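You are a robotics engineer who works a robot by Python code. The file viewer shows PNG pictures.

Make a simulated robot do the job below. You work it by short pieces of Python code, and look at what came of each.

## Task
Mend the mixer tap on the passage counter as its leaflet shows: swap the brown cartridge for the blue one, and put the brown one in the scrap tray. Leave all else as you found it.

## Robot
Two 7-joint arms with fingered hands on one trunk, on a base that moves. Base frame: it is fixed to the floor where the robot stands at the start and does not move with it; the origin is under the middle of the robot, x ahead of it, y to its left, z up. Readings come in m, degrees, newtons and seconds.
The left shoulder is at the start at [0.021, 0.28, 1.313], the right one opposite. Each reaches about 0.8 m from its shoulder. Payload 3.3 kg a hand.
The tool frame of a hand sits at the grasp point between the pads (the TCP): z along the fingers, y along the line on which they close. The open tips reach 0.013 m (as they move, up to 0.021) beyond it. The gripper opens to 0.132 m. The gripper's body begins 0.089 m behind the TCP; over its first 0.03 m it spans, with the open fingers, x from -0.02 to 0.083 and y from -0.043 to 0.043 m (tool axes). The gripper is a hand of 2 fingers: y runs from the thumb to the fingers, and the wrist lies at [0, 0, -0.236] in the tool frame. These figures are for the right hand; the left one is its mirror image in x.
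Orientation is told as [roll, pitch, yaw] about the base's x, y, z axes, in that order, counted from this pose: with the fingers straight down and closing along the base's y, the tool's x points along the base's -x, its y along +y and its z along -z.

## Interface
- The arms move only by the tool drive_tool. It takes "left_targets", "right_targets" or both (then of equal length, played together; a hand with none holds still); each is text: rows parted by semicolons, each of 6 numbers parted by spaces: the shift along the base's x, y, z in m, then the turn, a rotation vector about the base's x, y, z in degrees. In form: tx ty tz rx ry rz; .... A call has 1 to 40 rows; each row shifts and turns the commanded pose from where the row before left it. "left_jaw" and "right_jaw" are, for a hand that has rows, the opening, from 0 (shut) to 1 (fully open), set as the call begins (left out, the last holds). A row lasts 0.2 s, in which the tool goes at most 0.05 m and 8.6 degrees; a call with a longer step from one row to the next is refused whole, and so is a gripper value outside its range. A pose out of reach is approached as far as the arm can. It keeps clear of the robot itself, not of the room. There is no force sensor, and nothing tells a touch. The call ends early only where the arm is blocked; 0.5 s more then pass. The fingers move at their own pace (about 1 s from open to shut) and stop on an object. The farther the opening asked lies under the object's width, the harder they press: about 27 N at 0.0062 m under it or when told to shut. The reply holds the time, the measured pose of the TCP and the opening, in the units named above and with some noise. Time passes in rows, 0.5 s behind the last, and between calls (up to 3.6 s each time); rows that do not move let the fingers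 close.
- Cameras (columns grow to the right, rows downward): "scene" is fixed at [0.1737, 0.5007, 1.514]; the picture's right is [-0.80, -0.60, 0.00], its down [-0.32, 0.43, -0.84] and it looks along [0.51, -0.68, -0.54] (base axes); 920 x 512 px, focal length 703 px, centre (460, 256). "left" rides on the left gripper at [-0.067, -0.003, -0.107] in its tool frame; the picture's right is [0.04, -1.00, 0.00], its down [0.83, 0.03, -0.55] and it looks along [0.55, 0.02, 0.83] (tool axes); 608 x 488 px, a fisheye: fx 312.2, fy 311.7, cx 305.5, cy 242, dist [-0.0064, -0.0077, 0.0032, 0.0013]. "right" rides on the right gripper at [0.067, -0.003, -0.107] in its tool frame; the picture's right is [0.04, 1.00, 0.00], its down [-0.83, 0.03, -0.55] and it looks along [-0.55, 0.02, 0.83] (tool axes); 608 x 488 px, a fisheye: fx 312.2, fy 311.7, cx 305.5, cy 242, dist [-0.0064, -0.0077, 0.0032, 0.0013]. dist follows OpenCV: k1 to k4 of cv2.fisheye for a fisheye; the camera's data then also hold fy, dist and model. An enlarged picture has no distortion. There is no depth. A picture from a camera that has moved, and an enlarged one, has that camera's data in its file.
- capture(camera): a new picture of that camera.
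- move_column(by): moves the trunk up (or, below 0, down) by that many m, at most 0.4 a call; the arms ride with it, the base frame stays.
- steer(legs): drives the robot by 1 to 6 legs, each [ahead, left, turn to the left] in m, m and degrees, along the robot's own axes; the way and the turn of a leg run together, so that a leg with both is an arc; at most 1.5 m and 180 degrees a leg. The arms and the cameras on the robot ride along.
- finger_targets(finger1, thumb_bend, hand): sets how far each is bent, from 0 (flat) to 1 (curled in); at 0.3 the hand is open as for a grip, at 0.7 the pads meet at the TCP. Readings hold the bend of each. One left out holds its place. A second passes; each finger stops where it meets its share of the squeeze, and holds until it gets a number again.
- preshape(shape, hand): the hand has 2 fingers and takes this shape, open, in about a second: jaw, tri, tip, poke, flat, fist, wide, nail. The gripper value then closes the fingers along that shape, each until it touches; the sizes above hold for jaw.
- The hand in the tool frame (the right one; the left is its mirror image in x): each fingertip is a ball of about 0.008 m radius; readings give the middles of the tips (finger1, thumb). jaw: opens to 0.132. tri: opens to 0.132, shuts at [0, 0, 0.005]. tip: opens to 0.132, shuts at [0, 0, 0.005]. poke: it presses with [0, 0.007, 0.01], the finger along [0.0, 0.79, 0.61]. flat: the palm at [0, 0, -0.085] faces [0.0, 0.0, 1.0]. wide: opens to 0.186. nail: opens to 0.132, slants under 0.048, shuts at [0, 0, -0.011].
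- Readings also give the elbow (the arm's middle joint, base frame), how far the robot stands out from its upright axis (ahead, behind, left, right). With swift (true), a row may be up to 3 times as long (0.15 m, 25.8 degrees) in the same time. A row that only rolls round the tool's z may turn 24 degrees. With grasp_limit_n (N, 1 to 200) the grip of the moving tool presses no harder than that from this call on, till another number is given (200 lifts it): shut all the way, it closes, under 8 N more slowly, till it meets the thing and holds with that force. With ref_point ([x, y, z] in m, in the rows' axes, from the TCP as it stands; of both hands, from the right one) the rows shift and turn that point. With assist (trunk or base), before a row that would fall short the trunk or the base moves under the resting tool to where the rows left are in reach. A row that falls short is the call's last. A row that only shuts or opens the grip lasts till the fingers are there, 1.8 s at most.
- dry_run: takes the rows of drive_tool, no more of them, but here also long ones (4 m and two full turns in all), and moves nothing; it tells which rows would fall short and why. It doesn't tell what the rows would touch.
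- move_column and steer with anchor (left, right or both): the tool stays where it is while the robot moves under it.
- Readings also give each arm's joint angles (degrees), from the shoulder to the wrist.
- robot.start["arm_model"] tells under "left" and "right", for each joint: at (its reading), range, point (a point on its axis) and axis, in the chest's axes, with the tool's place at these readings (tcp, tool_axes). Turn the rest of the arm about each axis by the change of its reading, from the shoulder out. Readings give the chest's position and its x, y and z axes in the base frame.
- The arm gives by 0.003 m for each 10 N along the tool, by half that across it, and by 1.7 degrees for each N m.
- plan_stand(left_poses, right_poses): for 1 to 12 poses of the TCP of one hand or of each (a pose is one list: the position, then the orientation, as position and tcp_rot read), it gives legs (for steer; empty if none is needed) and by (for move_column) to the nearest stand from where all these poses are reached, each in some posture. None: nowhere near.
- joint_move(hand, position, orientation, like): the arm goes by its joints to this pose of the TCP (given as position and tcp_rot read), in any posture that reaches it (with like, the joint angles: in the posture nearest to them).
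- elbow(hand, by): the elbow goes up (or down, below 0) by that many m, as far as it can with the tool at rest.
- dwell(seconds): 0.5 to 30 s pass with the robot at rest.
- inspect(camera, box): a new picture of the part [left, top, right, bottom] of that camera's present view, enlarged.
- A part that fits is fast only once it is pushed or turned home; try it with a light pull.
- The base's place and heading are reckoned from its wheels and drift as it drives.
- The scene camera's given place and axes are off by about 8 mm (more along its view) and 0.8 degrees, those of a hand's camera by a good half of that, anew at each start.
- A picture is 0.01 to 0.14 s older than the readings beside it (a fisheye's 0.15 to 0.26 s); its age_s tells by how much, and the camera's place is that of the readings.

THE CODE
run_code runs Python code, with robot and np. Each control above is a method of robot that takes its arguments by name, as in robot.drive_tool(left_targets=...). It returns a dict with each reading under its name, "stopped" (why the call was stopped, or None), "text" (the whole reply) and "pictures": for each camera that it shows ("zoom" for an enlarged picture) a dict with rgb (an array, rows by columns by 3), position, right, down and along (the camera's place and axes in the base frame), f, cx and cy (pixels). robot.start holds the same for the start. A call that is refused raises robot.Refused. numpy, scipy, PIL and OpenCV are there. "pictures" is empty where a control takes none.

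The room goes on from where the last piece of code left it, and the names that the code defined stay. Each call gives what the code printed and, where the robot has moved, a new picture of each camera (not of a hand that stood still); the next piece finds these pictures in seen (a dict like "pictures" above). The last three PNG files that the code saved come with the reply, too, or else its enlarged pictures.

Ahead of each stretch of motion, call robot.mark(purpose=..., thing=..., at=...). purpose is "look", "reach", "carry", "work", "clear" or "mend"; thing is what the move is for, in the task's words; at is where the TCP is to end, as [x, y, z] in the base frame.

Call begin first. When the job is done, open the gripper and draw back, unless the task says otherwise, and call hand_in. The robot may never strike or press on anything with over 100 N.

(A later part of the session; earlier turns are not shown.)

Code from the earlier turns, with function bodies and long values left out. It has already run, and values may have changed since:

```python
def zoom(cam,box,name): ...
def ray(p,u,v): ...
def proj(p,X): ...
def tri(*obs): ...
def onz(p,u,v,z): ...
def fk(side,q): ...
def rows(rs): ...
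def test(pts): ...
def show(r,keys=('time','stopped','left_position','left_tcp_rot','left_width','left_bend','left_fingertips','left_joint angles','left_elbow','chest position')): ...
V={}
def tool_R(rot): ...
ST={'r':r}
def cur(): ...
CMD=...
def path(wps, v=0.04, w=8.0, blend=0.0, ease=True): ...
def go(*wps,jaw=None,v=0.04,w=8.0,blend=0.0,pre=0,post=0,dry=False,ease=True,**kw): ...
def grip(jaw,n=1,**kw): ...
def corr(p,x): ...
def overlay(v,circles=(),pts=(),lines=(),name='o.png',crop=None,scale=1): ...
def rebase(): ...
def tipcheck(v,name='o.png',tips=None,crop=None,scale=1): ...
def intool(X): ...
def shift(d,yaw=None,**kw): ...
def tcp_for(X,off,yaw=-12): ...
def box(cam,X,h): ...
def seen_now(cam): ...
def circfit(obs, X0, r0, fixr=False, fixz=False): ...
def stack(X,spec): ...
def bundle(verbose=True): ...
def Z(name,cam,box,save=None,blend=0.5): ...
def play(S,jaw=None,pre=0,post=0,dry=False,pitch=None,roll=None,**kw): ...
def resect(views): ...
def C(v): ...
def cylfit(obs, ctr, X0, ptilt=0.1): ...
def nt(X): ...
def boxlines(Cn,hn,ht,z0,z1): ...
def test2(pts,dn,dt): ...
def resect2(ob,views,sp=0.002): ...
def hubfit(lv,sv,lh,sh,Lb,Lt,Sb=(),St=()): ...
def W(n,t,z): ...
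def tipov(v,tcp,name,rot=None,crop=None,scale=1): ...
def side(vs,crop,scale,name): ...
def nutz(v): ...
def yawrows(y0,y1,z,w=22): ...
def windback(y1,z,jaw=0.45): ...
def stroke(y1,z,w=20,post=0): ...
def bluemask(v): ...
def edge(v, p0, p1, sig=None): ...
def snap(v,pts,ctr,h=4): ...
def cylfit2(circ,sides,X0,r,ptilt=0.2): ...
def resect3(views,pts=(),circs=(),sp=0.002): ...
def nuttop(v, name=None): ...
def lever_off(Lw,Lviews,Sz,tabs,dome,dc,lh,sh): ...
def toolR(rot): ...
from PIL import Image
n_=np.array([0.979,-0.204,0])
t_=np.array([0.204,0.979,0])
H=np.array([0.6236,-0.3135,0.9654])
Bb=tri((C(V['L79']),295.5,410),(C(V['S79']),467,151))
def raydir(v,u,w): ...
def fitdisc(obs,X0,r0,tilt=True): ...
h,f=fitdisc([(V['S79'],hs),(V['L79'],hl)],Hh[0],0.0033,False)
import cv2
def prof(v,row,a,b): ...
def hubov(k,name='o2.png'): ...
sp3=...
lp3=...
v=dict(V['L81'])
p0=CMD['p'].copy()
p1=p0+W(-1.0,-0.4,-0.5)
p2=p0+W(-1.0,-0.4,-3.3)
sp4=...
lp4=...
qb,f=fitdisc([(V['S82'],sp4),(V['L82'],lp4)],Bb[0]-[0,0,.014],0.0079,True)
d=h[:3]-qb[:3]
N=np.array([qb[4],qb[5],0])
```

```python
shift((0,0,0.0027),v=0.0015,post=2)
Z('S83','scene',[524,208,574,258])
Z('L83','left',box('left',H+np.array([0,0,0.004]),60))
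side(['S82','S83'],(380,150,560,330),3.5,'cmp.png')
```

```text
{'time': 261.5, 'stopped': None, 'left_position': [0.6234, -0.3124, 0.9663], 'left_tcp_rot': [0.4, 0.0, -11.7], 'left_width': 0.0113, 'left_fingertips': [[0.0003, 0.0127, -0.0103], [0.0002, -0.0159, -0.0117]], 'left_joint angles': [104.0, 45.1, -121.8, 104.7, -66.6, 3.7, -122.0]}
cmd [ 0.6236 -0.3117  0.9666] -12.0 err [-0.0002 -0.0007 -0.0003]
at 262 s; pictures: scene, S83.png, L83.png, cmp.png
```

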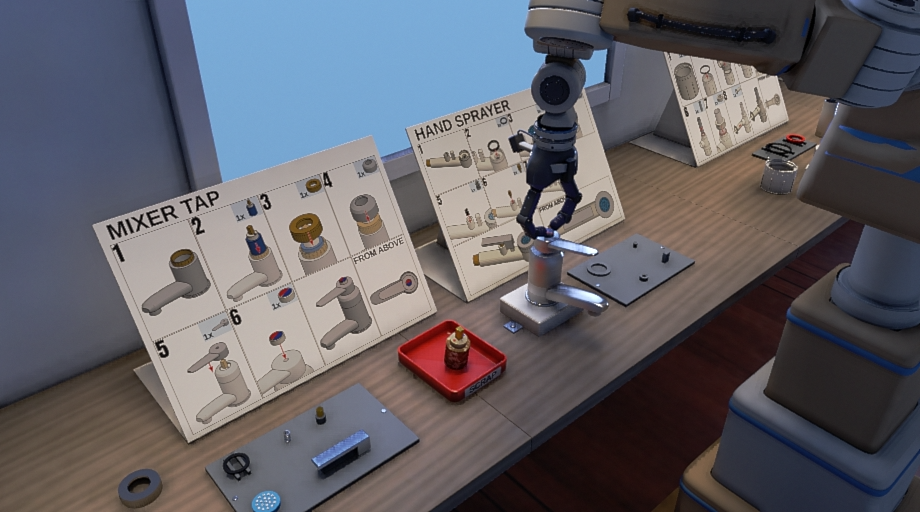

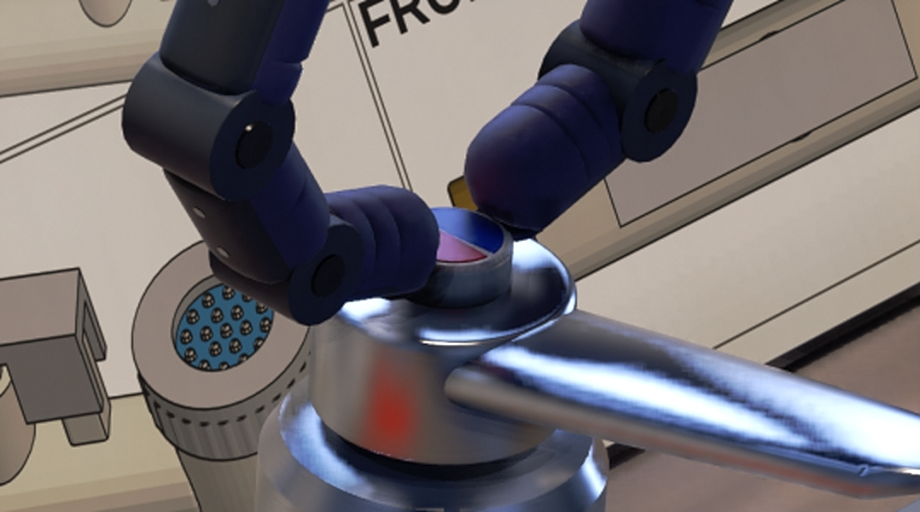

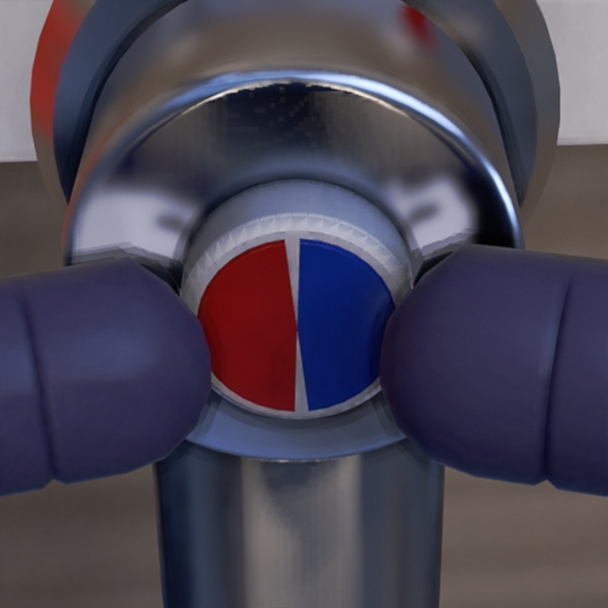

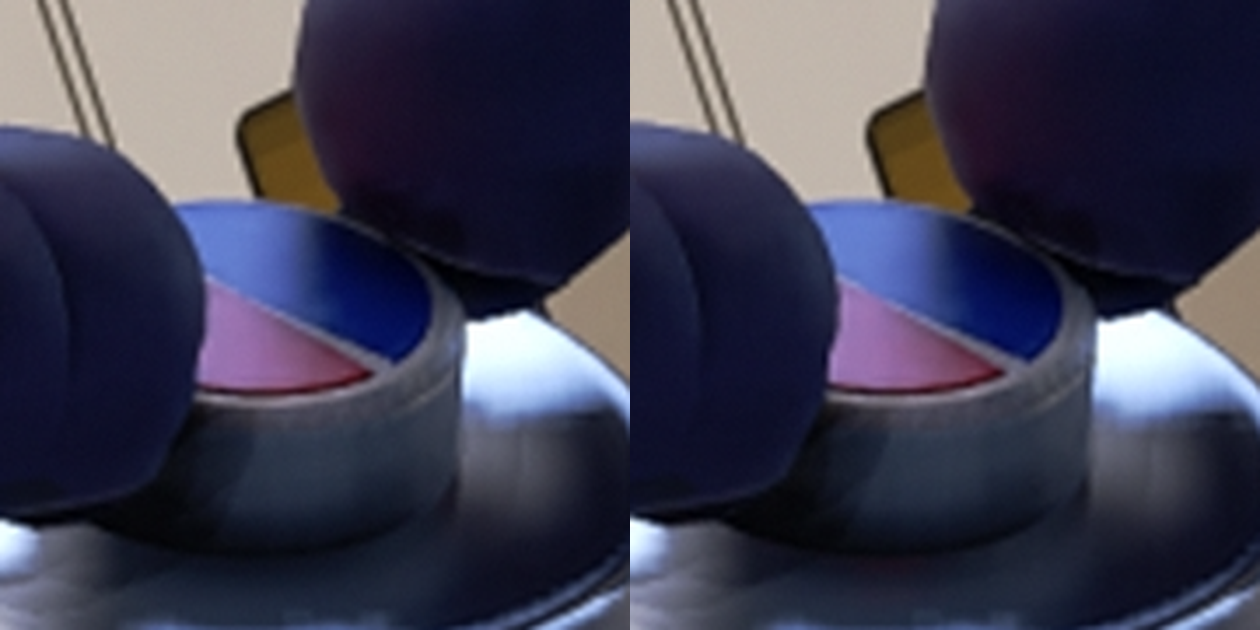

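```python
robot.mark(purpose='clear',thing='button',at=[0.54,-0.27,1.12])
grip(0.25,1)
print(ST['r']['left_width'])
go((0.6236,-0.3117,1.04,-12),(0.54,-0.27,1.12,-12),jaw=0.8,blend=0.03,post=2)
Z('F1','scene',[520,215,640,300])
side(['zB','F1'],(130,50,600,460),1.4,'cmp.png')
Z('F2','scene',[380,200,700,410])
Z('F3','left',box('left',H,80))
```

```text
{'time': 262.7, 'stopped': None, 'left_position': [0.6231, -0.3126, 0.9658], 'left_tcp_rot': [0.4, 0.0, -11.7], 'left_width': 0.0318, 'left_fingertips': [[-0.0002, 0.0247, -0.0093], [-0.0004, -0.0252, -0.0111]], 'left_joint angles': [103.9, 45.0, -121.8, 104.7, -66.6, 3.6, -121.9]}
cmd [ 0.6236 -0.3117  0.9666] -12.0 err [-0.0005 -0.0009 -0.0008]
0.0318
{'time': 264.6, 'stopped': None, 'left_position': [0.5409, -0.2708, 1.1186], 'left_tcp_rot': [0.4, -0.1, -11.7], 'left_width': 0.105, 'left_fingertips': [[-0.0003, 0.0611, 0.0048], [-0.0005, -0.0609, 0.0046]], 'left_joint angles': [143.5, 57.2, -128.0, 132.2, -79.3, 25.2, -111.7]}
cmd [ 0.54 -0.27  1.12] -12.0 err [ 0.0009 -0.0008 -0.0014]
Traceback (most recent call last):
  File "code139", line 8, in <module>
    Z('F3','left',box('left',H,80))
    ~^^^^^^^^^^^^^^^^^^^^^^^^^^^^^^
  File "code40", line 8, in Z
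    r=robot.inspect(camera=cam,box=[int(round(b)) for b in box]);p=r['pictures']['zoom'];p['cam']=cam
Refused: -52 is not a number from 0 to 488
at 265 s; pictures: scene, left, F1.png, cmp.png, F2.png
```

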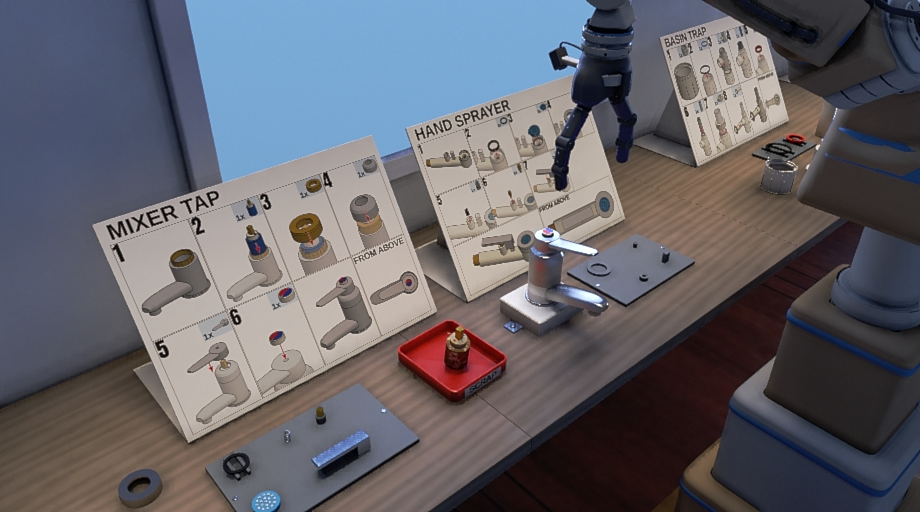

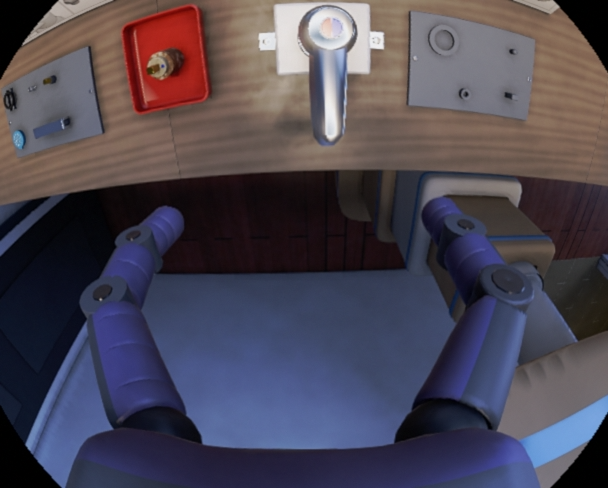

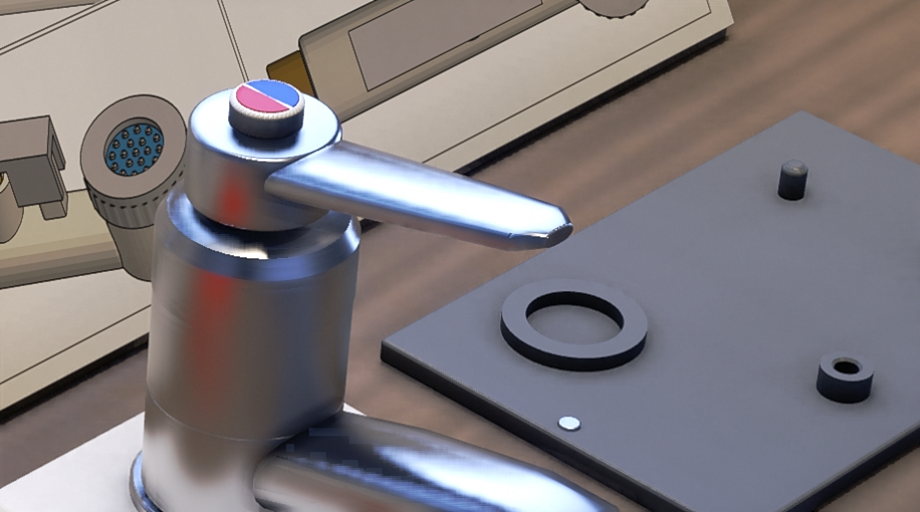

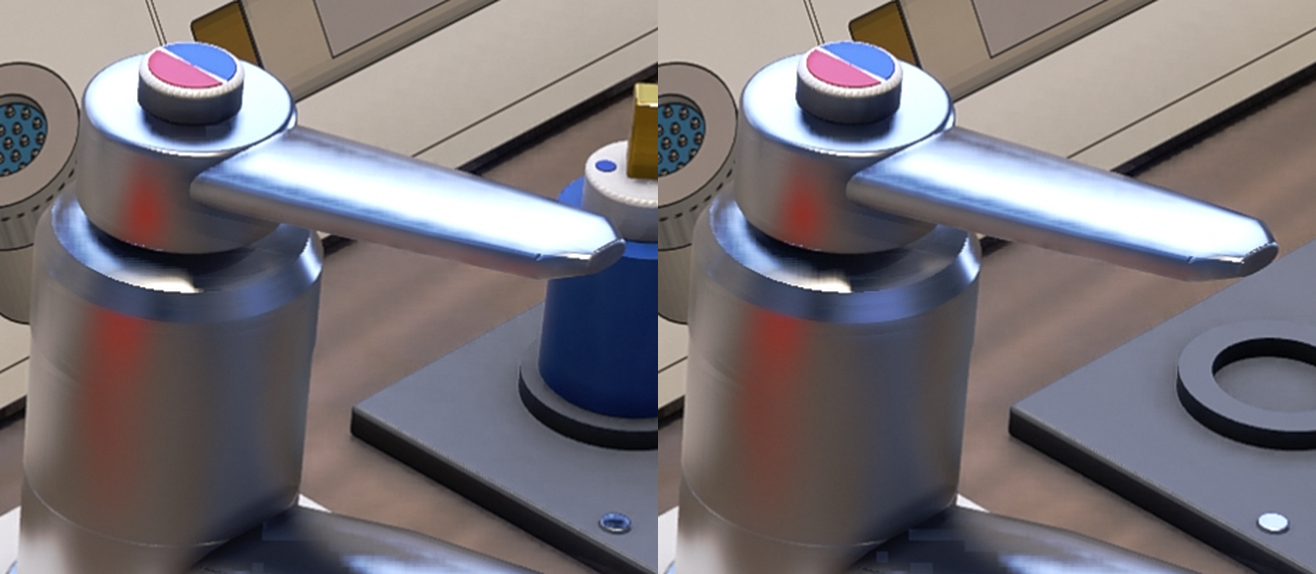

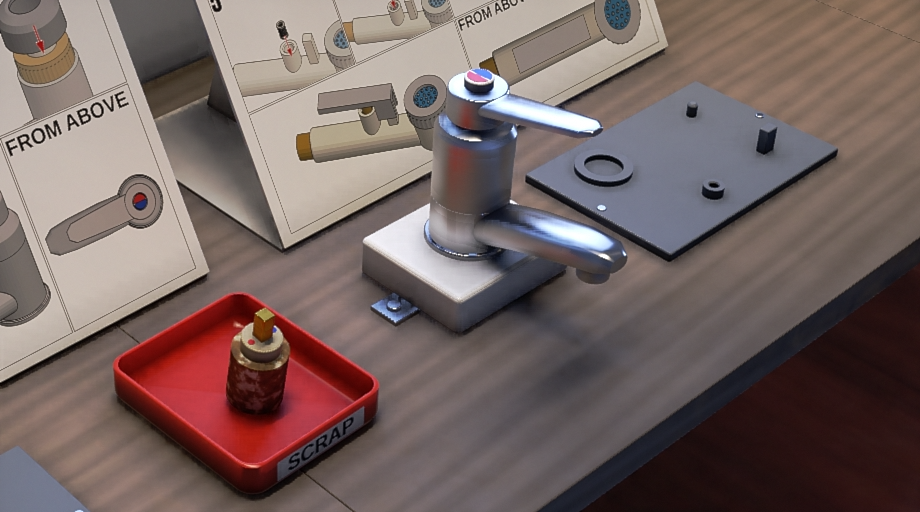

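```python
a=robot.start['pictures']['scene']['rgb']; b=robot.capture(camera='scene')['pictures']['scene']['rgb']
Image.fromarray(np.vstack([a,b])).save('cmp.png')
d=np.abs(cv2.GaussianBlur(a,(3,3),0).astype(int)-cv2.GaussianBlur(b,(3,3),0).astype(int)).max(2)
Image.fromarray(np.clip(d*4,0,255).astype(np.uint8)).save('diff.png')
```

```text
at 265 s; pictures: cmp.png, diff.png
```

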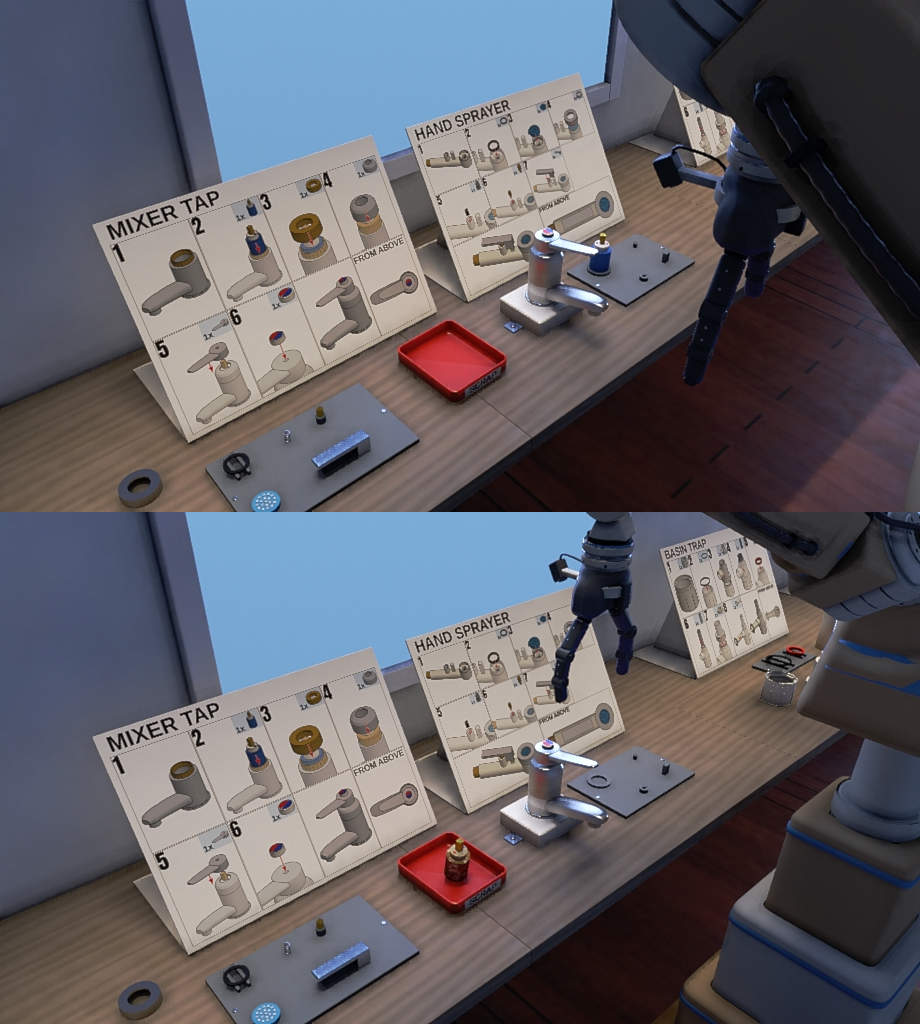

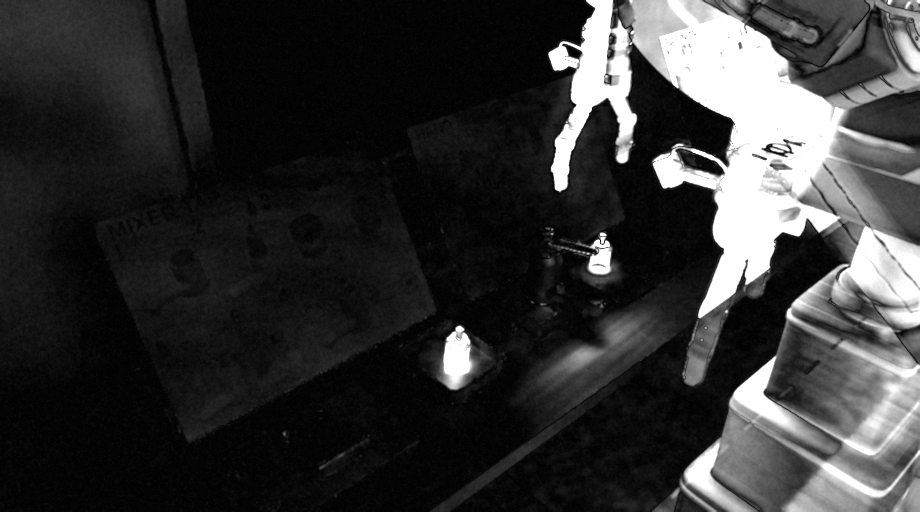

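Request:
hand_in()

```text
Handed in.
```

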